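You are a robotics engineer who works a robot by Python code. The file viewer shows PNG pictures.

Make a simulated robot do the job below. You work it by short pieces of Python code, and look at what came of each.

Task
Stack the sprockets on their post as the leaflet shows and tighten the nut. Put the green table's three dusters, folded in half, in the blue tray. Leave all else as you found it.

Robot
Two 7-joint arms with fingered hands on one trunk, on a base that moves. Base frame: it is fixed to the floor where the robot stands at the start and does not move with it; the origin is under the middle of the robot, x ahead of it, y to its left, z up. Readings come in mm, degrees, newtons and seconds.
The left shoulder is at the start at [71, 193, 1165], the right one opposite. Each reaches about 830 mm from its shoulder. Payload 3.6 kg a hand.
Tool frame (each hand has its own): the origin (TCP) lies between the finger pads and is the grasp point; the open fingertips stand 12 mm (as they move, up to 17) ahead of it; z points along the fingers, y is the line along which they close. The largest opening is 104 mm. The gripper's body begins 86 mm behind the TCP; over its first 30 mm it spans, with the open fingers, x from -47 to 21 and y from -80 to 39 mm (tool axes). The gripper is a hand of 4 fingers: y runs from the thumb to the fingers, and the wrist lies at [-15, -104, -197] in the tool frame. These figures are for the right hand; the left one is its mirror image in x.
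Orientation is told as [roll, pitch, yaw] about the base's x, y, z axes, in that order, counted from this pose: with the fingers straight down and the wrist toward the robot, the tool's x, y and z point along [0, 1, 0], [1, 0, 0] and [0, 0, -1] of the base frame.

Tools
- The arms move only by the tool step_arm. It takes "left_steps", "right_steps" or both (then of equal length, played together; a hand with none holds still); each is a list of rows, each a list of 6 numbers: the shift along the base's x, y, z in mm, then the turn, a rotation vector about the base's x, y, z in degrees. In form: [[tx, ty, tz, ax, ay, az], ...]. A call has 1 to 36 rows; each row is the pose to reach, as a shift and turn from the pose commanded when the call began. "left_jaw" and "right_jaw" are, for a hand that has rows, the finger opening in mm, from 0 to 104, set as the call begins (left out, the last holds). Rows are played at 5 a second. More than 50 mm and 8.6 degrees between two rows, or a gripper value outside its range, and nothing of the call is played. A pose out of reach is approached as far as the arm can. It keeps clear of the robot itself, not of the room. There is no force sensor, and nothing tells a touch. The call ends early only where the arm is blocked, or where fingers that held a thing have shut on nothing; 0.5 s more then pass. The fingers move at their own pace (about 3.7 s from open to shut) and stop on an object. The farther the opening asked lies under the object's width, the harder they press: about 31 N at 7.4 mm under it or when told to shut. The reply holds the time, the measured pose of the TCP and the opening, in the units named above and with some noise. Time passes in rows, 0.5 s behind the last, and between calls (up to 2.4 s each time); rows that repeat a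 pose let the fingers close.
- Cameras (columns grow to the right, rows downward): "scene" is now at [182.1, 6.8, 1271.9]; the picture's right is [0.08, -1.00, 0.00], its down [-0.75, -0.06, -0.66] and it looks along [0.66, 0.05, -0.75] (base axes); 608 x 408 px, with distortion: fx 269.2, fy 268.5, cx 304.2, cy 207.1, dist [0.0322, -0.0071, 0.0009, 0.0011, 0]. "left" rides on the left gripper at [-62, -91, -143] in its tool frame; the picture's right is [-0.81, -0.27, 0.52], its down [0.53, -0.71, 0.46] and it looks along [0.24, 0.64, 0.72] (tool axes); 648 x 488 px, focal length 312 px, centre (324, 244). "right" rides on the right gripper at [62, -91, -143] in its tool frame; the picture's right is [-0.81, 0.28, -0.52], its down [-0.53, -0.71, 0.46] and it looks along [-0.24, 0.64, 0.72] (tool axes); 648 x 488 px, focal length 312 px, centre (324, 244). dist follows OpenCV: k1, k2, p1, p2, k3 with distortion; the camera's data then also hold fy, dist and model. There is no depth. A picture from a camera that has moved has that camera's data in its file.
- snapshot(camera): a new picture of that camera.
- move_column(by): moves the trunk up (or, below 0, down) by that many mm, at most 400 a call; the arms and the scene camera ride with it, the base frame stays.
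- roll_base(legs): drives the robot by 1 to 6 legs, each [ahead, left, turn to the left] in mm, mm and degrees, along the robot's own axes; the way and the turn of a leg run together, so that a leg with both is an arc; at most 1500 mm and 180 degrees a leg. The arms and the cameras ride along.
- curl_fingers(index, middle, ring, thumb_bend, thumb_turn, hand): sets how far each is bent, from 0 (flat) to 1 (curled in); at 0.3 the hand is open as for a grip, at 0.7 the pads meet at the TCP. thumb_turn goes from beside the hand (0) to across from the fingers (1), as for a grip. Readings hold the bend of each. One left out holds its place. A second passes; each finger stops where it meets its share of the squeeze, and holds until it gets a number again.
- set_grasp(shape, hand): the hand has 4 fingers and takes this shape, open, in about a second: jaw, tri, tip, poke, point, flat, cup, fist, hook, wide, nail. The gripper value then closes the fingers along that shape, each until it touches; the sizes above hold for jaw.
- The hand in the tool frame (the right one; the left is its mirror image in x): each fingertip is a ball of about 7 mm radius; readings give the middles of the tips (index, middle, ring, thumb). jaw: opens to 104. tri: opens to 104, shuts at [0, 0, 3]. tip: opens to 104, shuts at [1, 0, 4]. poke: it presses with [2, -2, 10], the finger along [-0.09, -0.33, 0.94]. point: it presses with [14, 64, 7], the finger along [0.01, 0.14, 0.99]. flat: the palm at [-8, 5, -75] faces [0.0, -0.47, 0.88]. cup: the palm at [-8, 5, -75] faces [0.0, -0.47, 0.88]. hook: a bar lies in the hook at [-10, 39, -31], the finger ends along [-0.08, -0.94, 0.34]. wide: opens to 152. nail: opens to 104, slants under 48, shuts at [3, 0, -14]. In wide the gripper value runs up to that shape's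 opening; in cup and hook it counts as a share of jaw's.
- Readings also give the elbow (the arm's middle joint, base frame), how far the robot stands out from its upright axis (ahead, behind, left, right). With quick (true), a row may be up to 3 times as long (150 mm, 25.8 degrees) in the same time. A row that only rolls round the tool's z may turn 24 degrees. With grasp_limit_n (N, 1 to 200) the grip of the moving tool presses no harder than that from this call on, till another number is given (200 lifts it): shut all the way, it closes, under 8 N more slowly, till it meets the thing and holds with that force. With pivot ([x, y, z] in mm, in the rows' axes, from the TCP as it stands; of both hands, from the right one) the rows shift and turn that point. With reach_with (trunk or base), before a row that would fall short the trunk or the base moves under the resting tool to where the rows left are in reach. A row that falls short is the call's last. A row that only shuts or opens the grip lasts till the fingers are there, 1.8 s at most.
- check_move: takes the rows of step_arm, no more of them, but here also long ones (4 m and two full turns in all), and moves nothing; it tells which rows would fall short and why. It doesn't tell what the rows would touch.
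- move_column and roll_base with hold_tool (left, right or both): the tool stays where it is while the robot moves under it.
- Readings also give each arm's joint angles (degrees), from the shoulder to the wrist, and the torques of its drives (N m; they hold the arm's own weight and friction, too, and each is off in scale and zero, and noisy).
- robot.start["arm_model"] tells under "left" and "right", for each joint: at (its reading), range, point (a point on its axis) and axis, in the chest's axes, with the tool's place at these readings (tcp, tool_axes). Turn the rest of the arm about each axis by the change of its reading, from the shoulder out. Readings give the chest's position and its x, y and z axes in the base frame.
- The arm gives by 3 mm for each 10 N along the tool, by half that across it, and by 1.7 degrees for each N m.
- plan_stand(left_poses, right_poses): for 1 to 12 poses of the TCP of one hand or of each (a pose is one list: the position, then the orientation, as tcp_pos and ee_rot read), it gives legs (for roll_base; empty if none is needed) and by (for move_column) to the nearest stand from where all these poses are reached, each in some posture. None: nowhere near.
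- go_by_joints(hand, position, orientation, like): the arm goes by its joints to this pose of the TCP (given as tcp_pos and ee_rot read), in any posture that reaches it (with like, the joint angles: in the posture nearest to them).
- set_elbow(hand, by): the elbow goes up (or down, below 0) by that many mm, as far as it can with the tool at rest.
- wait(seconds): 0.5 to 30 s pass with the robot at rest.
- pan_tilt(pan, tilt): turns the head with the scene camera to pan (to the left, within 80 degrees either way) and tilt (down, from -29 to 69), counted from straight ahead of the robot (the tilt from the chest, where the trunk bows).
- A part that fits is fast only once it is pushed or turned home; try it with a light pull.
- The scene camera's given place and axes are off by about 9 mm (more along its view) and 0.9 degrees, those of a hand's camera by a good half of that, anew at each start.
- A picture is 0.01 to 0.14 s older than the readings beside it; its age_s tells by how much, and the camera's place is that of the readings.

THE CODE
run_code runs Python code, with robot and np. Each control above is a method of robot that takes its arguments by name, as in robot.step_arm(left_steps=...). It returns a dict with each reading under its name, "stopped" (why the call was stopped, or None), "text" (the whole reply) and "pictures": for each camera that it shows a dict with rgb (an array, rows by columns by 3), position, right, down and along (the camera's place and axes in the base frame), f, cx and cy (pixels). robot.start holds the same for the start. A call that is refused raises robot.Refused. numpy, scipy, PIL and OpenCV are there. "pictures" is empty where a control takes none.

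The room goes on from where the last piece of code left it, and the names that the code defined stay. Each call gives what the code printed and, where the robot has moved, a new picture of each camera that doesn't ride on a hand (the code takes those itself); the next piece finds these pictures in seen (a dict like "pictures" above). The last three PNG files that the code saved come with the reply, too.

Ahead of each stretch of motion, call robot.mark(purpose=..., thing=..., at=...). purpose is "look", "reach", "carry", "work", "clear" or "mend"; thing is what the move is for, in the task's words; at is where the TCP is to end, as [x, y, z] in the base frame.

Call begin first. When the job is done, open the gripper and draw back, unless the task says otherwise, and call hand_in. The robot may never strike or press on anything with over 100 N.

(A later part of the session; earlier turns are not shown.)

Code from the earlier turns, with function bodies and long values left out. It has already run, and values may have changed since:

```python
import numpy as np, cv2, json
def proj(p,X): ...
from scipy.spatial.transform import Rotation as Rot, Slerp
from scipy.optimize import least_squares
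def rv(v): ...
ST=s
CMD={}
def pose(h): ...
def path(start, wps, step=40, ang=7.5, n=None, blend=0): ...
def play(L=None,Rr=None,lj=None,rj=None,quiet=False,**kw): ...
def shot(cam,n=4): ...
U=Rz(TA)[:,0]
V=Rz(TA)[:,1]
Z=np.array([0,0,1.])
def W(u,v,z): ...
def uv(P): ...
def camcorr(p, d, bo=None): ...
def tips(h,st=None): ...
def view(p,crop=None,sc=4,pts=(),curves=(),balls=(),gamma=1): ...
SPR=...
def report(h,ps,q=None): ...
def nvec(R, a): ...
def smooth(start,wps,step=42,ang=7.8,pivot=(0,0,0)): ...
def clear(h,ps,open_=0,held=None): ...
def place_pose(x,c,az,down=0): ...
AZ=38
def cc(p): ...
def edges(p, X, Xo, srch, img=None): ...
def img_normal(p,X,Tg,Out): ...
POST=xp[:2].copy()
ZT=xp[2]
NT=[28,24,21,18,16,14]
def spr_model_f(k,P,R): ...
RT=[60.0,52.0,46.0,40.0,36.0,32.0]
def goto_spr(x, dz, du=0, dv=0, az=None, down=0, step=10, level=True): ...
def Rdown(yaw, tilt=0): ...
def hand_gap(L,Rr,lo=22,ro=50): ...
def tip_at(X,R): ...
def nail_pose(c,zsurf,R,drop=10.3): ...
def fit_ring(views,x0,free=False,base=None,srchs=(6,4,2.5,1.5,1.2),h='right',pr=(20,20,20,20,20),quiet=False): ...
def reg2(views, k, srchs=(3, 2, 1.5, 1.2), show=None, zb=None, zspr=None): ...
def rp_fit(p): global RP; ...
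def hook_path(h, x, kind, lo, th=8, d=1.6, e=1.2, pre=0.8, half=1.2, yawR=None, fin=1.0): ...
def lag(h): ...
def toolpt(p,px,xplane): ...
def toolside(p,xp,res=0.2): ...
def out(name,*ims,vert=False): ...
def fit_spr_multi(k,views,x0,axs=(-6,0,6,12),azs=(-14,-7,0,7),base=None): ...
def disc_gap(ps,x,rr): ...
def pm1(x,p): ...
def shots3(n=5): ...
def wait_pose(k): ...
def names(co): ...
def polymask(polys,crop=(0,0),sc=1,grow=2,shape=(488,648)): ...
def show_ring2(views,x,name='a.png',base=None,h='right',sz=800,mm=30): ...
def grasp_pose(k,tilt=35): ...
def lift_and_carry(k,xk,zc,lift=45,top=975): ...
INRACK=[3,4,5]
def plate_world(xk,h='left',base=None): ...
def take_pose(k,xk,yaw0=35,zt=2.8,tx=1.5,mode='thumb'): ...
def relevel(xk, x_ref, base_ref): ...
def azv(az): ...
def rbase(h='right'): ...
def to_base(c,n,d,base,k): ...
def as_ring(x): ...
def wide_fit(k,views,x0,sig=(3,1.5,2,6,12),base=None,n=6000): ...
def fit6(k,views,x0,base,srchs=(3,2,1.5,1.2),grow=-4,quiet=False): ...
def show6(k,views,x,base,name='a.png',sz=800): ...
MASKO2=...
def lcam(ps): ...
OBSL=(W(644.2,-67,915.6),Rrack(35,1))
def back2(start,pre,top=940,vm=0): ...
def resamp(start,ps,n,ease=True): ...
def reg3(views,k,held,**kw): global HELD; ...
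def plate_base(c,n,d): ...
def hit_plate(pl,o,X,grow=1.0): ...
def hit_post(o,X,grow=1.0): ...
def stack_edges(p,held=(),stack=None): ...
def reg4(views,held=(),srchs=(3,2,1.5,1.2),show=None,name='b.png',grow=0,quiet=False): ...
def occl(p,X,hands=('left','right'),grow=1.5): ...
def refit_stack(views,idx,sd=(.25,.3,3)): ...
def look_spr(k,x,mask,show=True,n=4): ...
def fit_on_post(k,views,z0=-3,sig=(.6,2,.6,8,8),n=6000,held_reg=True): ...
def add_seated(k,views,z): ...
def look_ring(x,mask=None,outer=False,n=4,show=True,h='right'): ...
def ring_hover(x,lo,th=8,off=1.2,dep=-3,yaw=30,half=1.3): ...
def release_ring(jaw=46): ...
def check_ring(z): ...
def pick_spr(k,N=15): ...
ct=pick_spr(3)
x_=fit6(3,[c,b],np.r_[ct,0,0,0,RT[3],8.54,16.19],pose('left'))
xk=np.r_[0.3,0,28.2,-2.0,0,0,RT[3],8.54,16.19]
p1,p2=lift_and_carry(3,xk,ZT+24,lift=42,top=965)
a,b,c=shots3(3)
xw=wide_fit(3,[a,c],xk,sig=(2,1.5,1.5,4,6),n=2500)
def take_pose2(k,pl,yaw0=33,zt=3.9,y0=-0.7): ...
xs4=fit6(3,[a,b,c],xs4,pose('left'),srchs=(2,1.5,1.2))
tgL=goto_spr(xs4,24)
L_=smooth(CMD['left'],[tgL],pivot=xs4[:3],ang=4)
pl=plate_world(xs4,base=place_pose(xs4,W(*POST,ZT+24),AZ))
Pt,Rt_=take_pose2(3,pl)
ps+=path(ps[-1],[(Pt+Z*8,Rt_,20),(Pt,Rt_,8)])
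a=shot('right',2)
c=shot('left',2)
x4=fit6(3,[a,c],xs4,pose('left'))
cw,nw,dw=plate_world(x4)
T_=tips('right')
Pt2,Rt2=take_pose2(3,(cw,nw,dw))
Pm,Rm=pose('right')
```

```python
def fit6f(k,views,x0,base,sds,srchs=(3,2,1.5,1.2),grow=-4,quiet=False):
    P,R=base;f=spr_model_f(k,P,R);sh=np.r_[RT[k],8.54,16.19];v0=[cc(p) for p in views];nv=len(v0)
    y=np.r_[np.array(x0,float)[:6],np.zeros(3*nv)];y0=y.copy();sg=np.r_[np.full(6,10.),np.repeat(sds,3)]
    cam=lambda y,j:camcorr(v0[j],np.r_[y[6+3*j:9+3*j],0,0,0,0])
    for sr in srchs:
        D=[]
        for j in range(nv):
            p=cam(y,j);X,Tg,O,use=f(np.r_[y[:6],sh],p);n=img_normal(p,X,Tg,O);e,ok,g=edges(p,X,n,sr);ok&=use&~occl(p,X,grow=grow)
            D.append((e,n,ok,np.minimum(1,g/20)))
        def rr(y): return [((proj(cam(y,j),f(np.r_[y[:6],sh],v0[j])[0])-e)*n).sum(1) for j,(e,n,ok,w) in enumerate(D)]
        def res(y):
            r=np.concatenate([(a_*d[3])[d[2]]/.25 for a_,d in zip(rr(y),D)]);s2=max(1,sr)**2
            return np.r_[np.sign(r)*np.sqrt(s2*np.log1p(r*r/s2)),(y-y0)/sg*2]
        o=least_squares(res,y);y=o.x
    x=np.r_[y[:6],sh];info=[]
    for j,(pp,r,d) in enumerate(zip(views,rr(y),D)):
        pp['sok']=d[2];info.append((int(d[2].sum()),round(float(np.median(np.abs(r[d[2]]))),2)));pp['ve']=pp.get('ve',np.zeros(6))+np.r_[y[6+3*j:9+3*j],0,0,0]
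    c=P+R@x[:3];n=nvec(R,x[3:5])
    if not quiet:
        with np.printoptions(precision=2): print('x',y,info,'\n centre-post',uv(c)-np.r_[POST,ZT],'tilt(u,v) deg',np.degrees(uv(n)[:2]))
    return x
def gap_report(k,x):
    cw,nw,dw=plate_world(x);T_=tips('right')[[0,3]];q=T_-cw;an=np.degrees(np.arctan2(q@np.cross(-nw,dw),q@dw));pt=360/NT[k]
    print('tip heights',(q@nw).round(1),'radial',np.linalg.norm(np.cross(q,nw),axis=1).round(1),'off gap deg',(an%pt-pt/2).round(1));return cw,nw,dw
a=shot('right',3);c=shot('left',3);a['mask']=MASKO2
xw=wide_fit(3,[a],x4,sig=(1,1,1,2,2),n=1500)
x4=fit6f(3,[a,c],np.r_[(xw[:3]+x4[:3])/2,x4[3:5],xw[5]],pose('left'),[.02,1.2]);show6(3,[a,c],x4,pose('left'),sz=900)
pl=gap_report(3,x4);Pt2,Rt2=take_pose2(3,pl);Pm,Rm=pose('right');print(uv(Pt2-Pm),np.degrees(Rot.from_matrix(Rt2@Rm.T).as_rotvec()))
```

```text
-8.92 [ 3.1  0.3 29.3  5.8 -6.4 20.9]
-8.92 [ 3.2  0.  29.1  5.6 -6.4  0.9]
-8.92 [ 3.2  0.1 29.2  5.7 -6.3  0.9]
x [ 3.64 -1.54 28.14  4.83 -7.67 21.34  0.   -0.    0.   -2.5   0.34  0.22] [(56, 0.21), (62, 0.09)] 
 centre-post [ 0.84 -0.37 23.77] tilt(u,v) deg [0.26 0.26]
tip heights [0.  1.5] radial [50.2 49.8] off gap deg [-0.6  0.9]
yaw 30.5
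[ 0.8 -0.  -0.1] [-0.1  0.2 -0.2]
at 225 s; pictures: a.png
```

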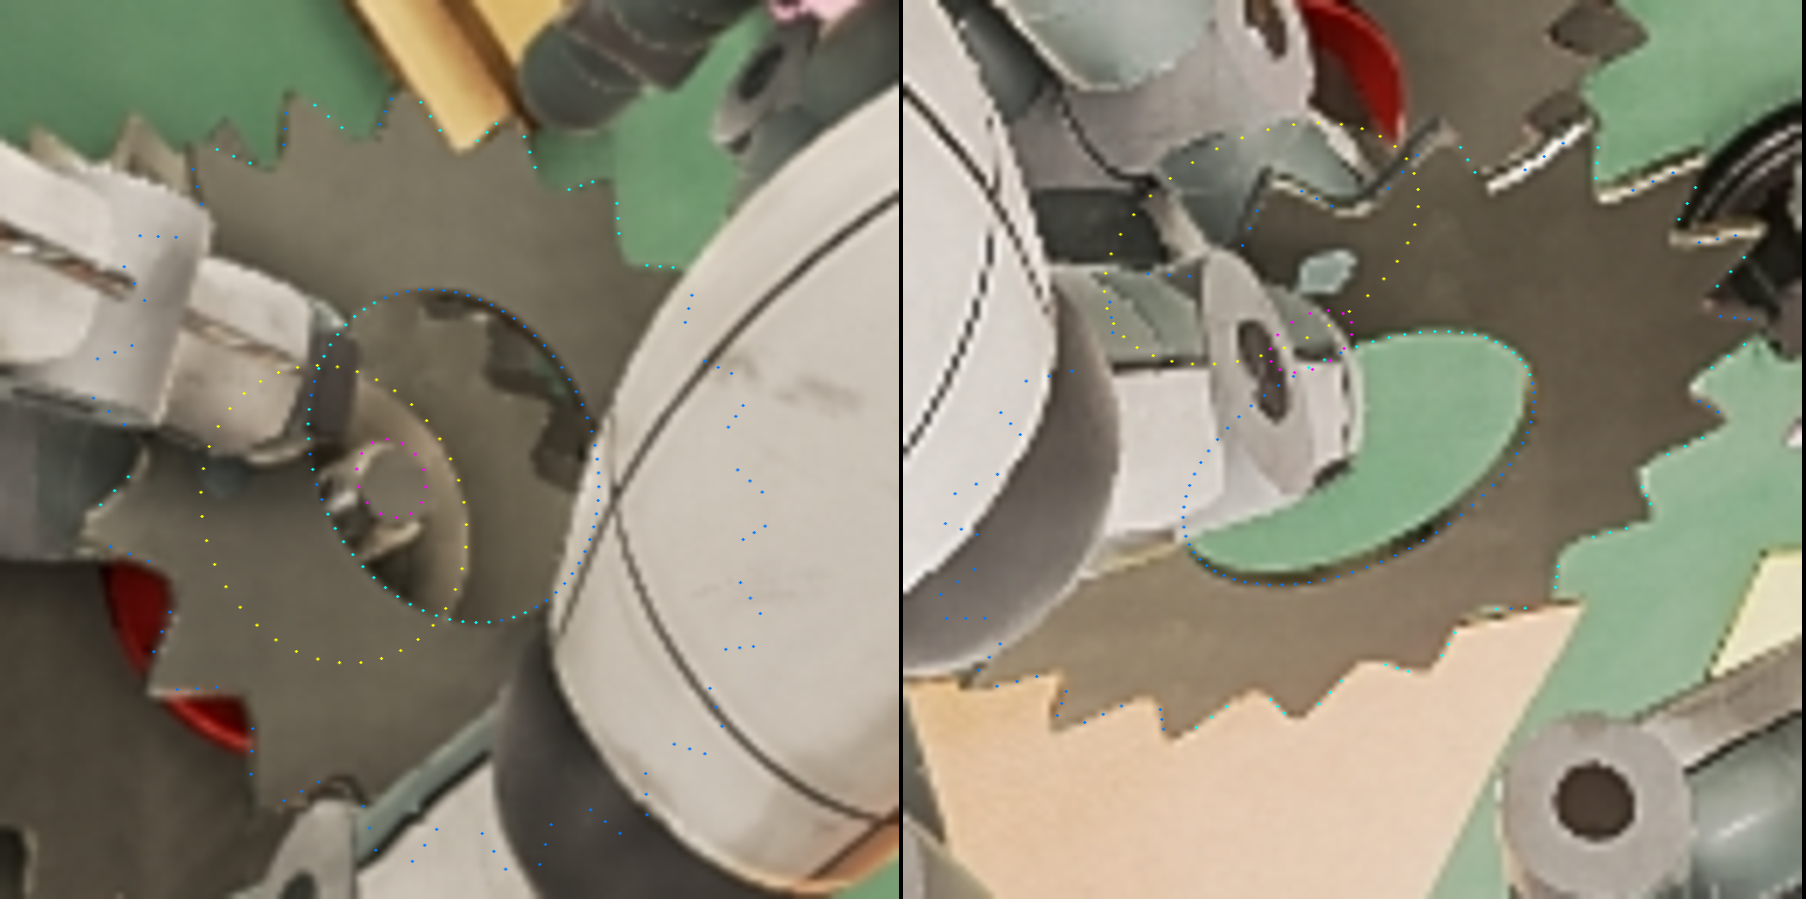

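```python
VEL=c['ve'].copy()
Pc,Rc_=CMD['right'];tg=(Pc+U*0.7-Z*0.1,Rc_)
play(Rr=[tg,tg,tg],rj=50,grasp_limit_n=9)
print(np.array(ST['right_fingertips']).tolist());lag('right');lag('left')
a=shot('right',3);c=shot('left',3);a['mask']=MASKO2;c['ve']=VEL.copy()
x5=fit6f(3,[a,c],x4,pose('left'),[.02,.5],srchs=(2,1.5,1.2));show6(3,[a,c],x5,pose('left'),sz=900);pl=gap_report(3,x5)
```

```text
t 227.1 stopped None base [899.9, -566.1, 96.8] chest [895.0, -510.1, 1174.6]
right [858.2, -119.9, 888.7] [0.2, 0.1, 112.7] w 71.8 q [110.1, 33.4, -97.9, 126.9, -140.0, 78.5, -95.6] elb [1199.0, -182.0, 1121.0]
[[0.1, 41.9, 3.9], [-8.8, -3.2, -56.4], [-25.5, -5.9, -64.4], [0.0, -43.4, 2.8]]
lag uvz [-0.3 -0.4 -0.3]
lag uvz [-0.6 -0.2  0.2]
x [ 3.16 -2.92 28.1   7.11 -7.29 20.31 -0.    0.   -0.    0.46  0.18 -0.1 ] [(57, 0.17), (66, 0.15)] 
 centre-post [ 0.65 -0.19 25.35] tilt(u,v) deg [-0.95 -1.77]
tip heights [-2.6  0.2] radial [42.6 42.7] off gap deg [-0.2  1.5]
at 227 s; pictures: scene, a.png
```

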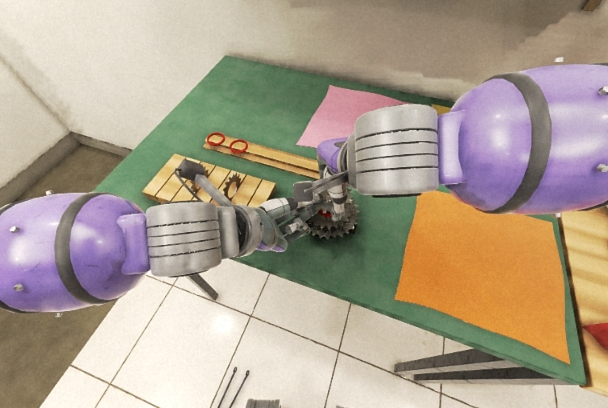

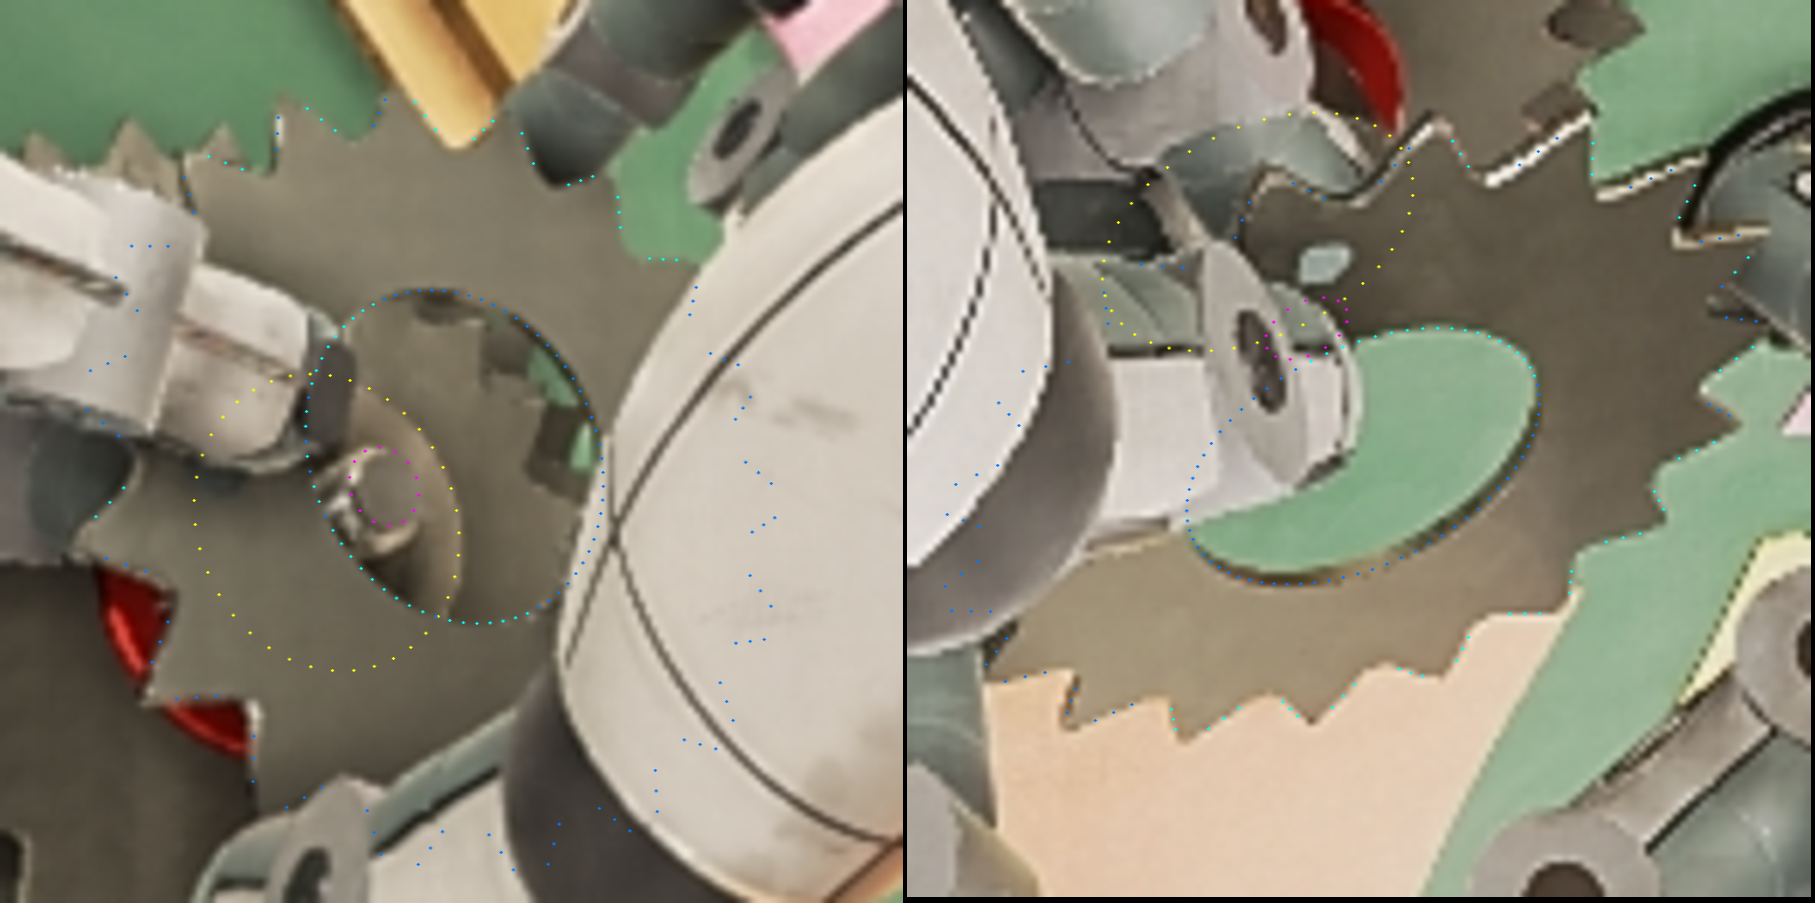

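```python
xr4=to_base(*pl,rbase(),3);print(xr4.round(2))
Pc,Rc_=CMD['left'];ps=path(CMD['left'],[(Pc+azv(250)*10,Rc_,10),(Pc+azv(255)*50,Rc_,22)])
robot.mark(purpose='clear',thing='sprocket 4',at=OBSL[0].round(1).tolist())
play(L=[CMD['left']],lj=18,quiet=True)
a=shot('right',2);c=shot('left',2);a['mask']=MASKO2;c['ve']=VEL.copy()
x_=fit6f(3,[a,c],xr4,rbase(),[.02,.5]);show6(3,[a,c],x_,rbase(),sz=900);print(np.array(ST['right_fingertips']).tolist())
L_=ps+back2(ps[-1],OBSL,935,-15);clear('left',L_,20);report('left',L_);hand_gap(L_,[CMD['right']],18,72)
```

```text
[ 0.6  2.1 -0.7  1.1 -1.9  9.3 40.   8.5 16.2]
x [ 1.04 -0.89 -1.14 -3.52 -6.03 11.64 -0.    0.   -0.    0.4   0.05 -0.08] [(17, 0.37), (36, 0.54)] 
 centre-post [ 1.32 -0.41 28.57] tilt(u,v) deg [-6.85  0.14]
[[0.4, 38.2, 3.7], [-9.2, -1.9, -59.0], [-24.4, -4.1, -65.9], [0.1, -41.7, 2.8]]
clear hand-rack 31 hand-table 42 hand-post 13 | disc-rack 999 disc-post 999
n 20 worst 0.0 margin 5 q [ 72.  84. -57. 122. 114. -42. -97.] maxdq 7.0 elb [ 456. -441. 1134.] min elb z 1019.0
hand gap 20
at 229 s; pictures: scene, a.png
```

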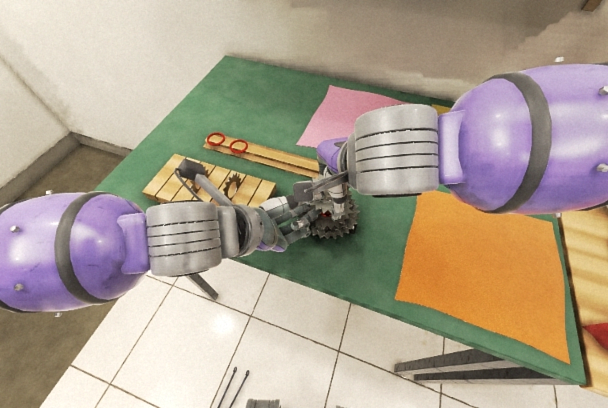

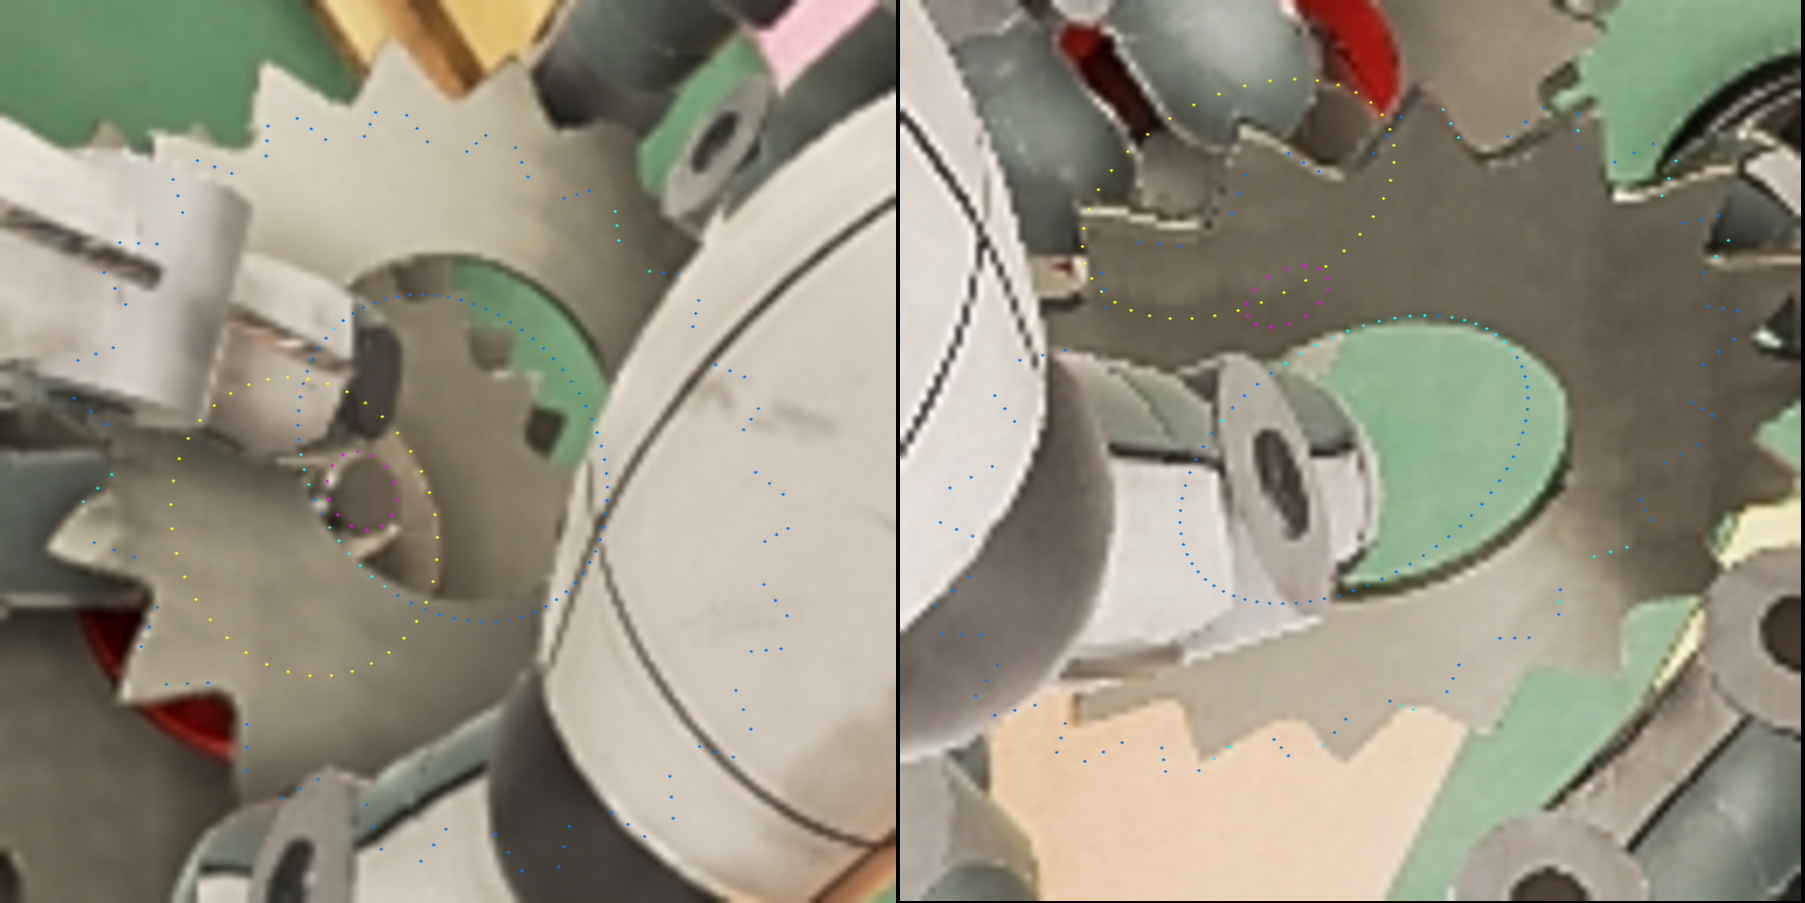

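```python
a=shot('right',2);c=shot('left',2);a['mask']=MASKO2;c['ve']=VEL.copy()
xw=wide_fit(3,[a,c],np.r_[0,-4,2,7,-4,0,40,8.54,16.19],sig=(1.5,3,2,5,8),base=rbase(),n=9000)
x_=fit6f(3,[a,c],xw,rbase(),[.02,.5],srchs=(2,1.5,1.2));show6(3,[a,c],x_,rbase(),sz=900)
cw,nw,dw=plate_world(x_,base=rbase())
for h in ('right','left'):
    T_=tips(h);print(h,'tip heights',((T_-cw)@nw).round(1),'radial',np.linalg.norm(np.cross(T_-cw,nw),axis=1).round(1))
out('b.png',view(cc(a),(150,150,550,488),2.4),view(cc(c),(200,130,600,468),2.4))
```

```text
-20.49 [ -1.1  -2.5   0.2   9.7 -11.4   7.8]
-20.49 [ -1.1  -2.5   0.2   9.7 -11.4   7.8]
-20.49 [ -1.1  -2.5   0.3   9.7 -11.5   7.8]
x [-0.75 -3.37  0.36  9.81 -9.86  7.37 -0.    0.    0.    0.4   0.42 -0.04] [(43, 0.13), (69, 0.14)] 
 centre-post [-0.98 -0.02 31.06] tilt(u,v) deg [ -3.32 -13.15]
right tip heights [-13.3  52.7  57.2   1. ] radial [36.1 20.6 36.  42.5]
left tip heights [-15.5 -15.9  23.7  16. ] radial [31.2 29.9 82.6 19.7]
at 229 s; pictures: a.png, b.png
```

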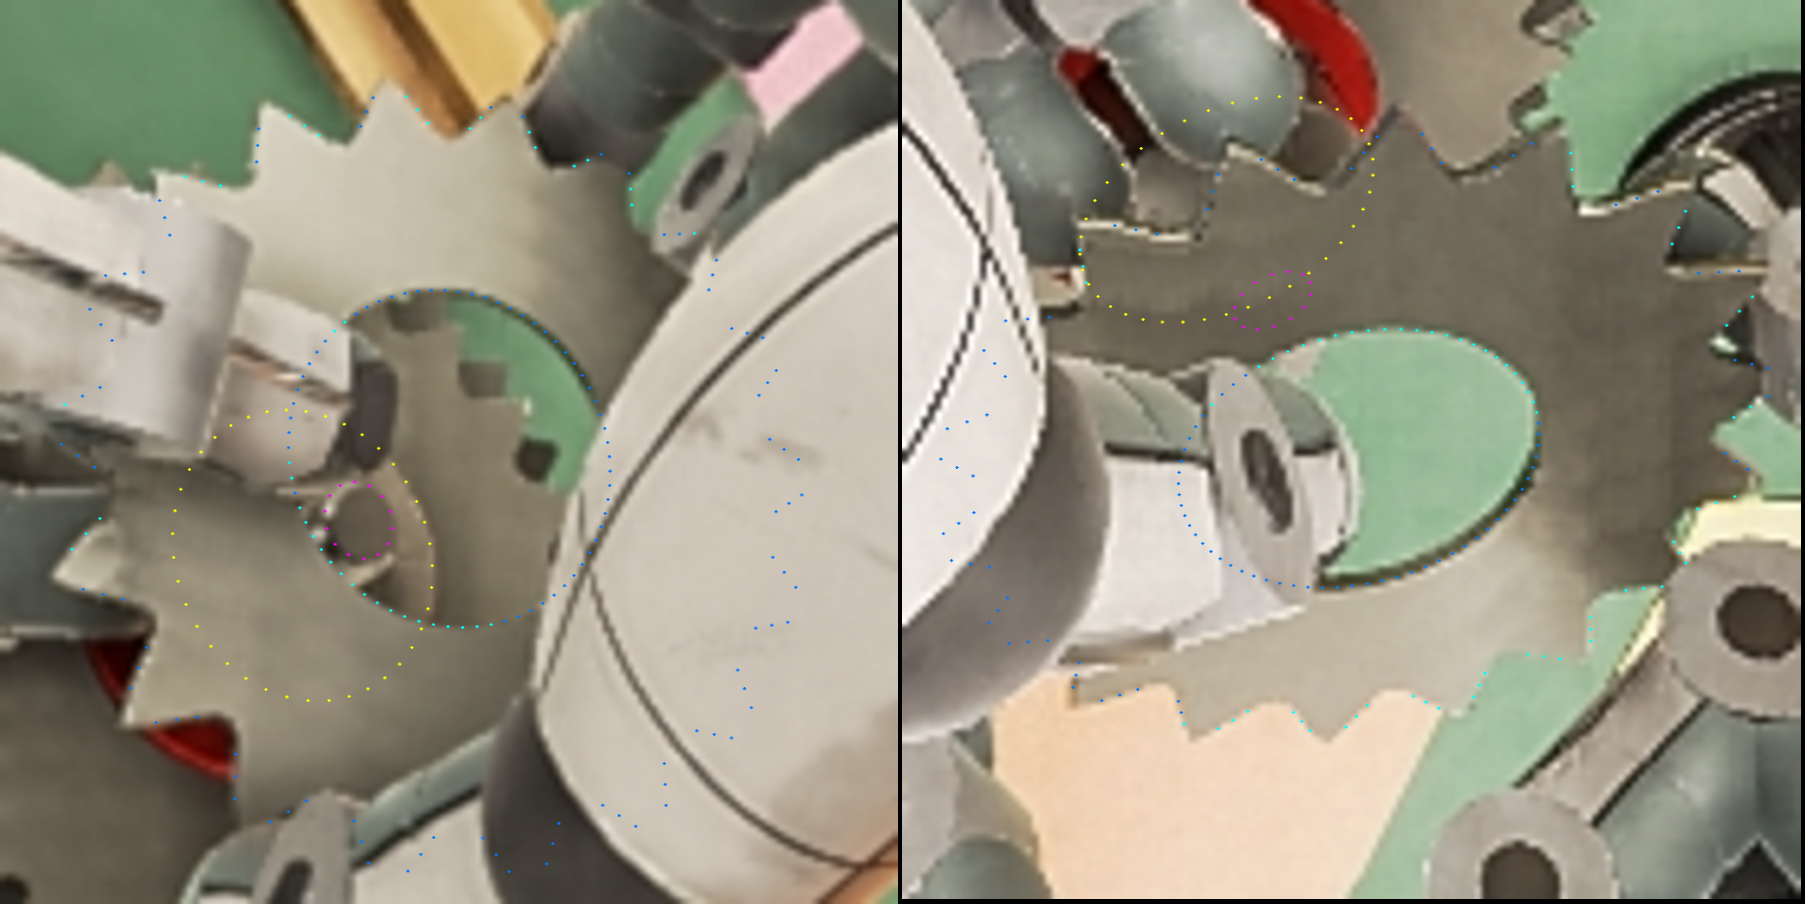

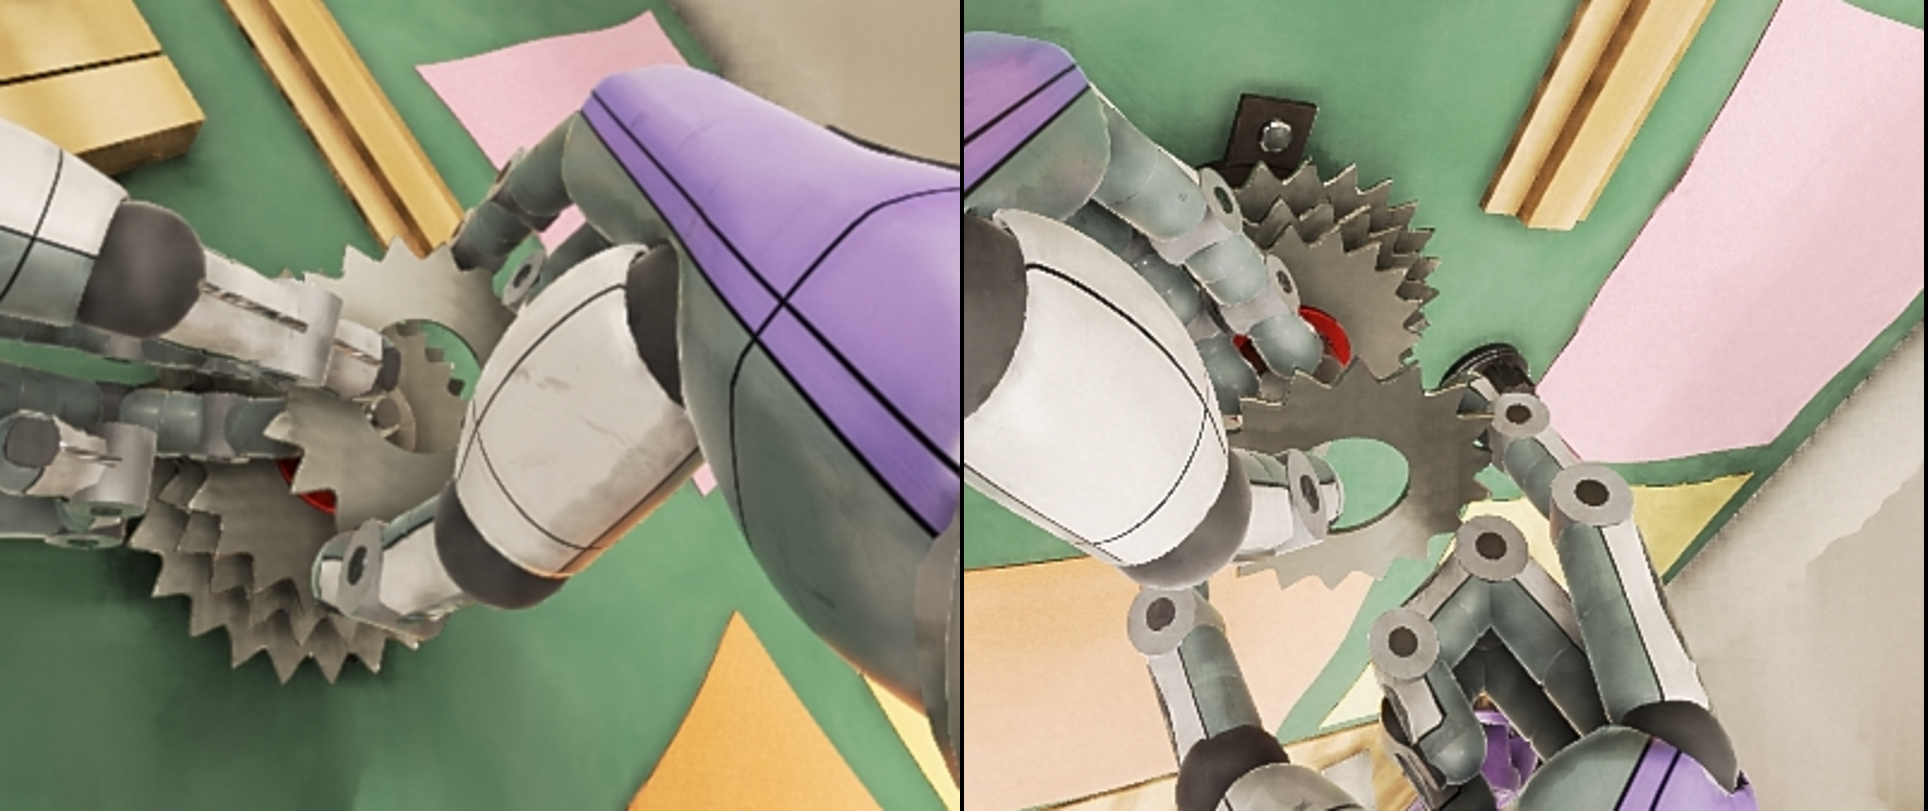

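```python
robot.mark(purpose='mend',thing='sprocket 4',at=CMD['left'][0].round(1).tolist())
play(L=[CMD['left']]*2,lj=0,grasp_limit_n=13,quiet=True);print(np.array(ST['left_fingertips']).tolist(),ST['left_gripper_width']);lag('left')
a=shot('right',1);c=shot('left',1)
out('b.png',view(cc(a),(150,150,550,488),2.4),view(cc(c),(200,130,600,468),2.4))
assert ST['left_gripper_width']<3
play(Rr=[CMD['right']],rj=86,quiet=True);print(np.array(ST['left_fingertips']).tolist(),np.array(ST['right_fingertips']).tolist())
a=shot('right',3);c=shot('left',3);a['mask']=MASKO2;c['ve']=VEL.copy()
xw=wide_fit(3,[a,c],x4,sig=(2,2,2,5,6),n=6000)
x6=fit6f(3,[a,c],xw,pose('left'),[.02,.5],srchs=(2,1.5,1.2));show6(3,[a,c],x6,pose('left'),sz=900);pl=gap_report(3,x6)
```

```text
[[-8.6, 5.3, 4.1], [9.3, 5.3, 3.6], [25.7, -6.5, -59.2], [0.5, -7.3, 2.8]] 0.0
lag uvz [-0.4  0.1  0.6]
[[-8.3, 4.2, 4.0], [9.3, 5.3, 3.6], [24.5, -4.7, -65.7], [0.5, -7.3, 2.8]] [[0.1, 50.1, 3.7], [-8.4, -3.4, -47.9], [-25.0, -7.6, -56.6], [0.2, -51.5, 2.6]]
-21.24 [ 1.9 -2.2 26.5  3.7 -0.6 17.8]
-21.24 [ 1.9 -2.2 26.5  3.7 -0.5 17.8]
-21.24 [ 2.  -2.2 26.5  3.7 -0.5 17.8]
x [ 1.94 -1.84 27.16  5.18  1.39 17.19 -0.    0.    0.    0.3   0.28 -0.11] [(59, 0.32), (63, 0.16)] 
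 centre-post [-1.16 -0.08 24.29] tilt(u,v) deg [ 7.12 -5.58]
tip heights [-7.5  8.8] radial [49.1 51.2] off gap deg [4.8 3.1]
at 232 s; pictures: scene, b.png, a.png
```

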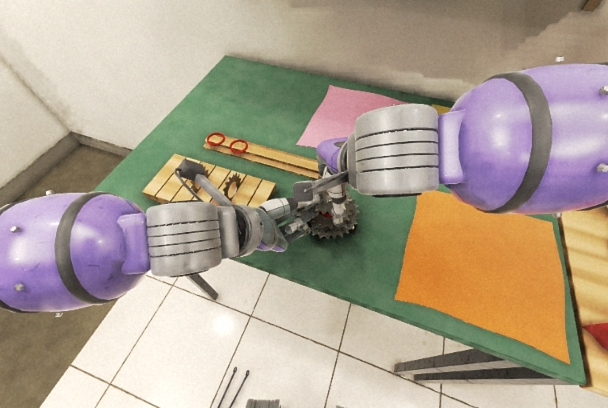

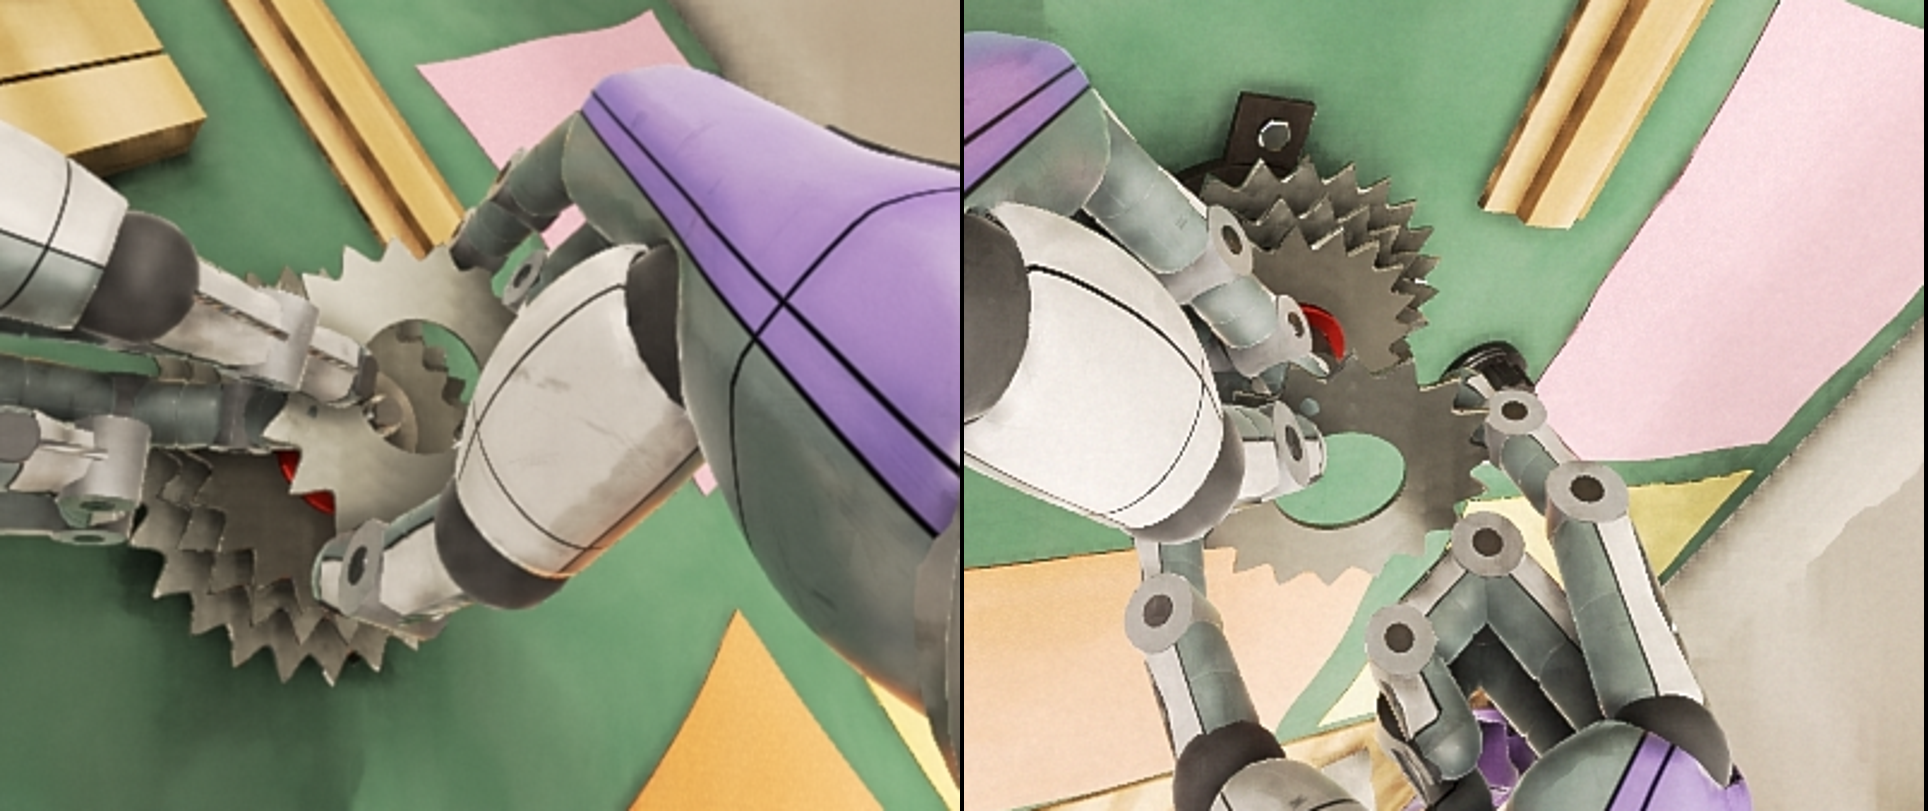

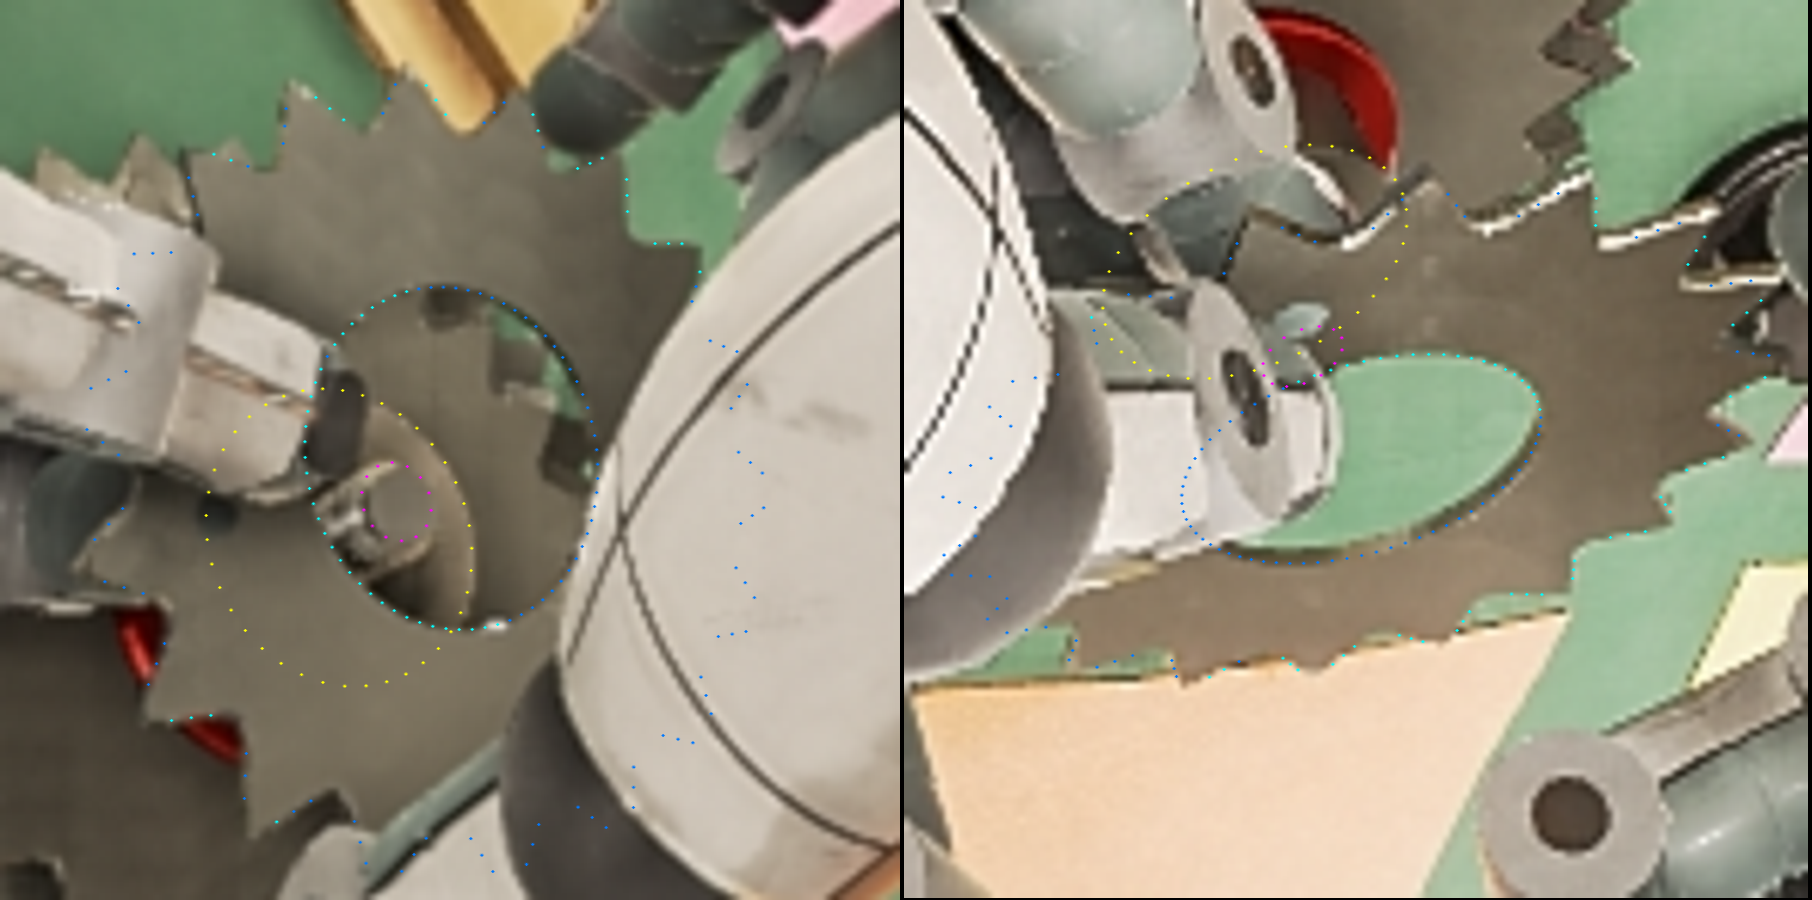

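```python
def take_pose3(k,pl,hi=1.3,ht=0.3,yaw0=33,zi=3.9,zth=2.9):
    c,n,d=pl;du=uv(d);az=np.degrees(np.arctan2(du[0],du[1]));pt=360/NT[k];rr=RT[k]+2.5
    y=180-az-pt/2;y=y+pt*np.round((yaw0-y)/pt)
    ax=np.cross(Z,n);s_=np.linalg.norm(ax);Rt_=rv(ax/max(s_,1e-9)*np.degrees(np.arcsin(s_)))
    z1,z2=zi+hi,zth+ht   # plate's tool z at index and thumb
    R=Rt_@Rdown(y)@rv([-np.degrees((z1-z2)/(2*rr)),0,0]);print('yaw',round(y,1));return c-R@np.array([0.1,-0.7,(z1+z2)/2]),R
def cmd_to(h,P1,R1):
    Pm,Rm=pose(h);Pc,Rc=CMD[h];return P1+(Pc-Pm),Rc@Rm.T@R1
tgL=goto_spr(x6,24);L_=smooth(CMD['left'],[tgL],pivot=x6[:3],ang=5)
pl=plate_world(x6,base=place_pose(x6,W(*POST,ZT+24),AZ));Pt,Rt_=take_pose3(3,pl)
print([round(float((Pt+Rt_@np.array(t_)-pl[0])@pl[1]),1) for t_ in ([0,42,3.9],[0,-43,2.9])])
ps=resamp(CMD['right'],[cmd_to('right',Pt,Rt_)],len(L_))
hand_gap(L_,ps,0,86);report('left',L_)
robot.mark(purpose='mend',thing='sprocket 4',at=Pt.round(1).tolist())
play(L=L_,Rr=ps,quiet=True)
print(np.array(ST['left_fingertips']).tolist())
a=shot('right',3);c=shot('left',3);a['mask']=MASKO2;c['ve']=VEL.copy()
x7=fit6f(3,[a,c],x6,pose('left'),[.02,1.0]);show6(3,[a,c],x7,pose('left'),sz=900);pl=gap_report(3,x7)
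Pt2,Rt2=take_pose3(3,pl);Pm,Rm=pose('right');print(uv(Pt2-Pm),np.degrees(Rot.from_matrix(Rt2@Rm.T).as_rotvec()))
```

```text
yaw 34.8
[1.3, 0.3]
hand gap 9
n 2 worst 0.0 margin 8 q [  72.   54.  -75.  135.   31.  -48. -147.] maxdq 5.0 elb [ 501. -331. 1020.] min elb z 1016.0
[[-8.3, 4.2, 4.0], [9.3, 5.3, 3.6], [24.5, -4.7, -65.7], [0.5, -7.3, 2.8]]
x [ 1.59 -1.41 27.16  4.88  1.23 17.2  -0.    0.   -0.    0.52 -0.14 -0.32] [(60, 0.25), (63, 0.11)] 
 centre-post [-0.12  0.62 23.78] tilt(u,v) deg [ 0.43 -0.03]
tip heights [1.4 0.3] radial [50.4 51.2] off gap deg [-0.4  0.5]
yaw 34.9
[0.1 0.6 0.2] [-0.1  0.5 -0. ]
at 232 s; pictures: scene, a.png
```

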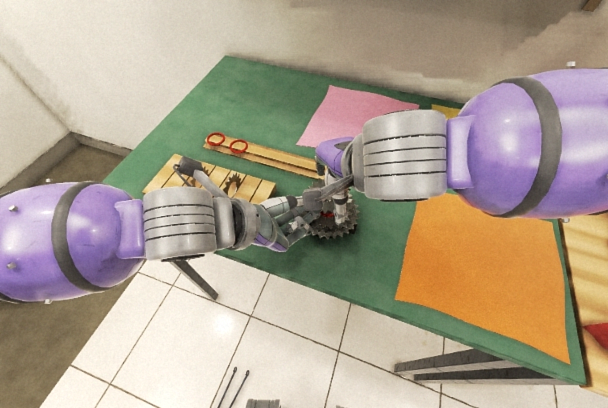

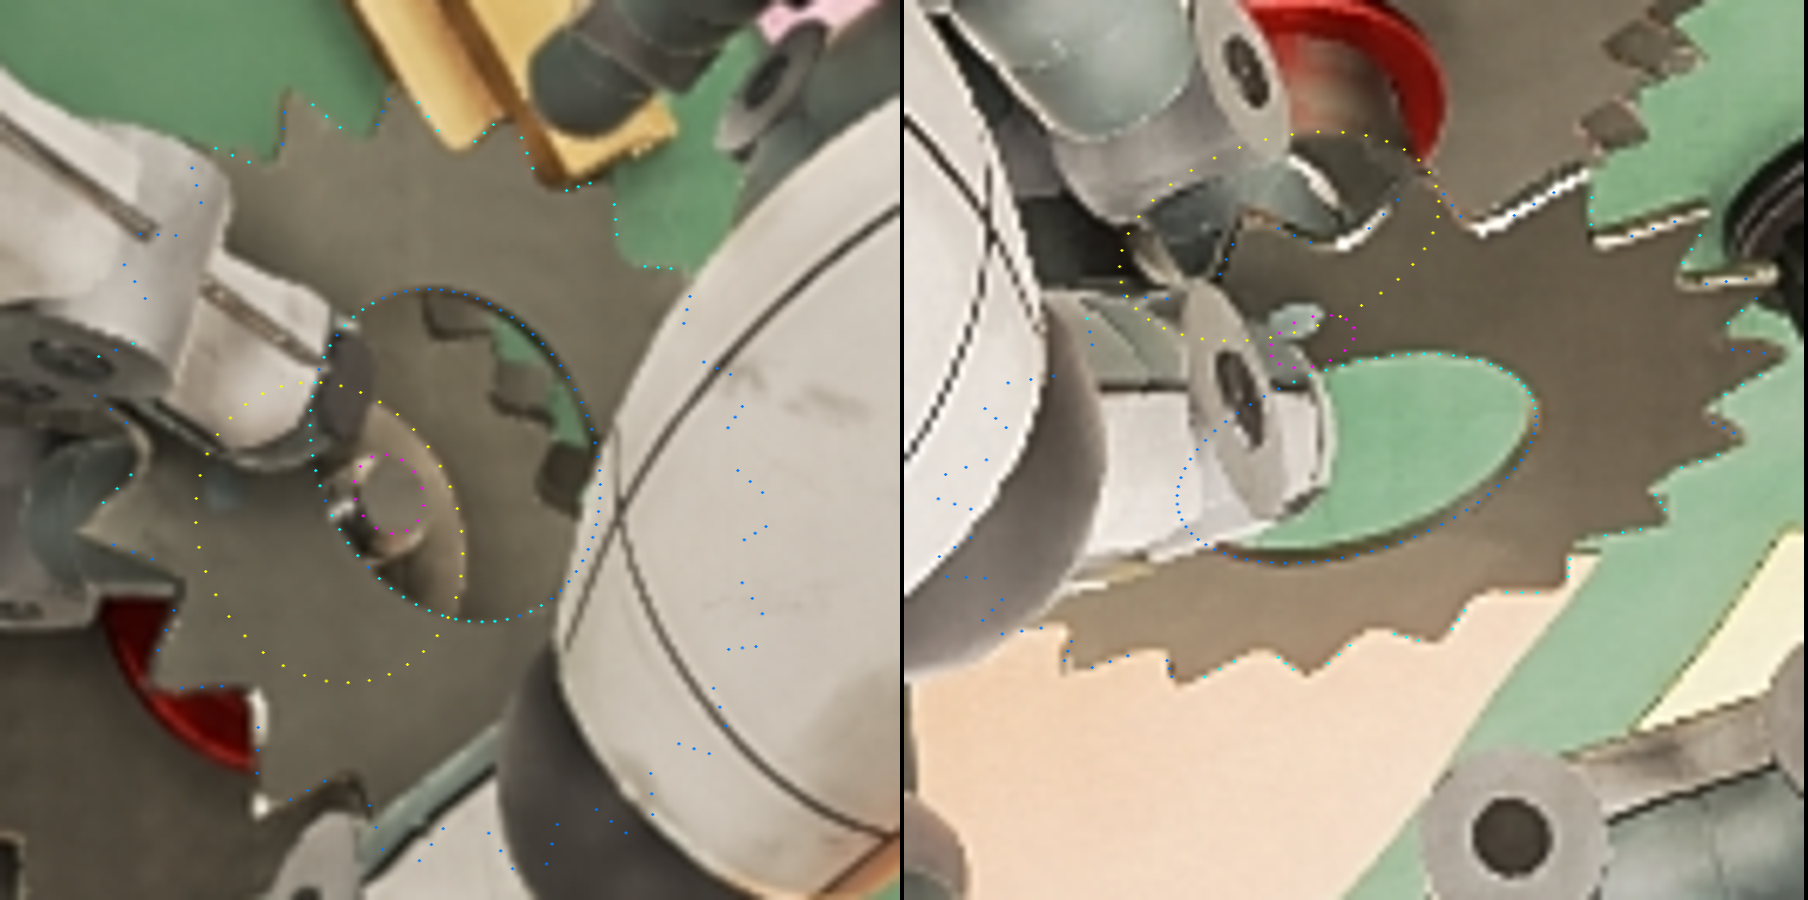

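```python
VEL=c['ve'].copy()
Pc,Rc_=CMD['right'];tg=(Pc+V*0.4+Z*0.3,Rc_)
play(Rr=[tg,tg,tg],rj=50,grasp_limit_n=8,quiet=True)
print(np.array(ST['right_fingertips']).tolist(),np.array(ST['left_fingertips']).tolist());lag('right');lag('left')
a=shot('right',3);c=shot('left',3);a['mask']=MASKO2;c['ve']=VEL.copy()
x8=fit6f(3,[a,c],x7,pose('left'),[.02,.3],srchs=(2,1.5,1.2));show6(3,[a,c],x8,pose('left'),sz=900);pl=gap_report(3,x8)
```

```text
[[-0.1, 41.5, 4.4], [-9.1, -3.6, -57.0], [-24.8, -6.0, -64.2], [0.1, -43.2, 2.8]] [[-9.4, 3.5, 4.1], [8.5, 4.7, 3.8], [24.5, -4.7, -65.7], [0.5, -7.3, 2.8]]
lag uvz [-0.5  0.1 -0.6]
lag uvz [-0.1  0.   0.4]
x [ 0.82 -2.63 27.31  7.65  1.27 16.62 -0.    0.   -0.    0.14  0.04 -0.04] [(52, 0.18), (67, 0.15)] 
 centre-post [-0.21  1.03 25.17] tilt(u,v) deg [-1.2  -2.26]
tip heights [-1.5 -0.3] radial [42.1 42.6] off gap deg [0.8 0.7]
at 234 s; pictures: scene, a.png
```

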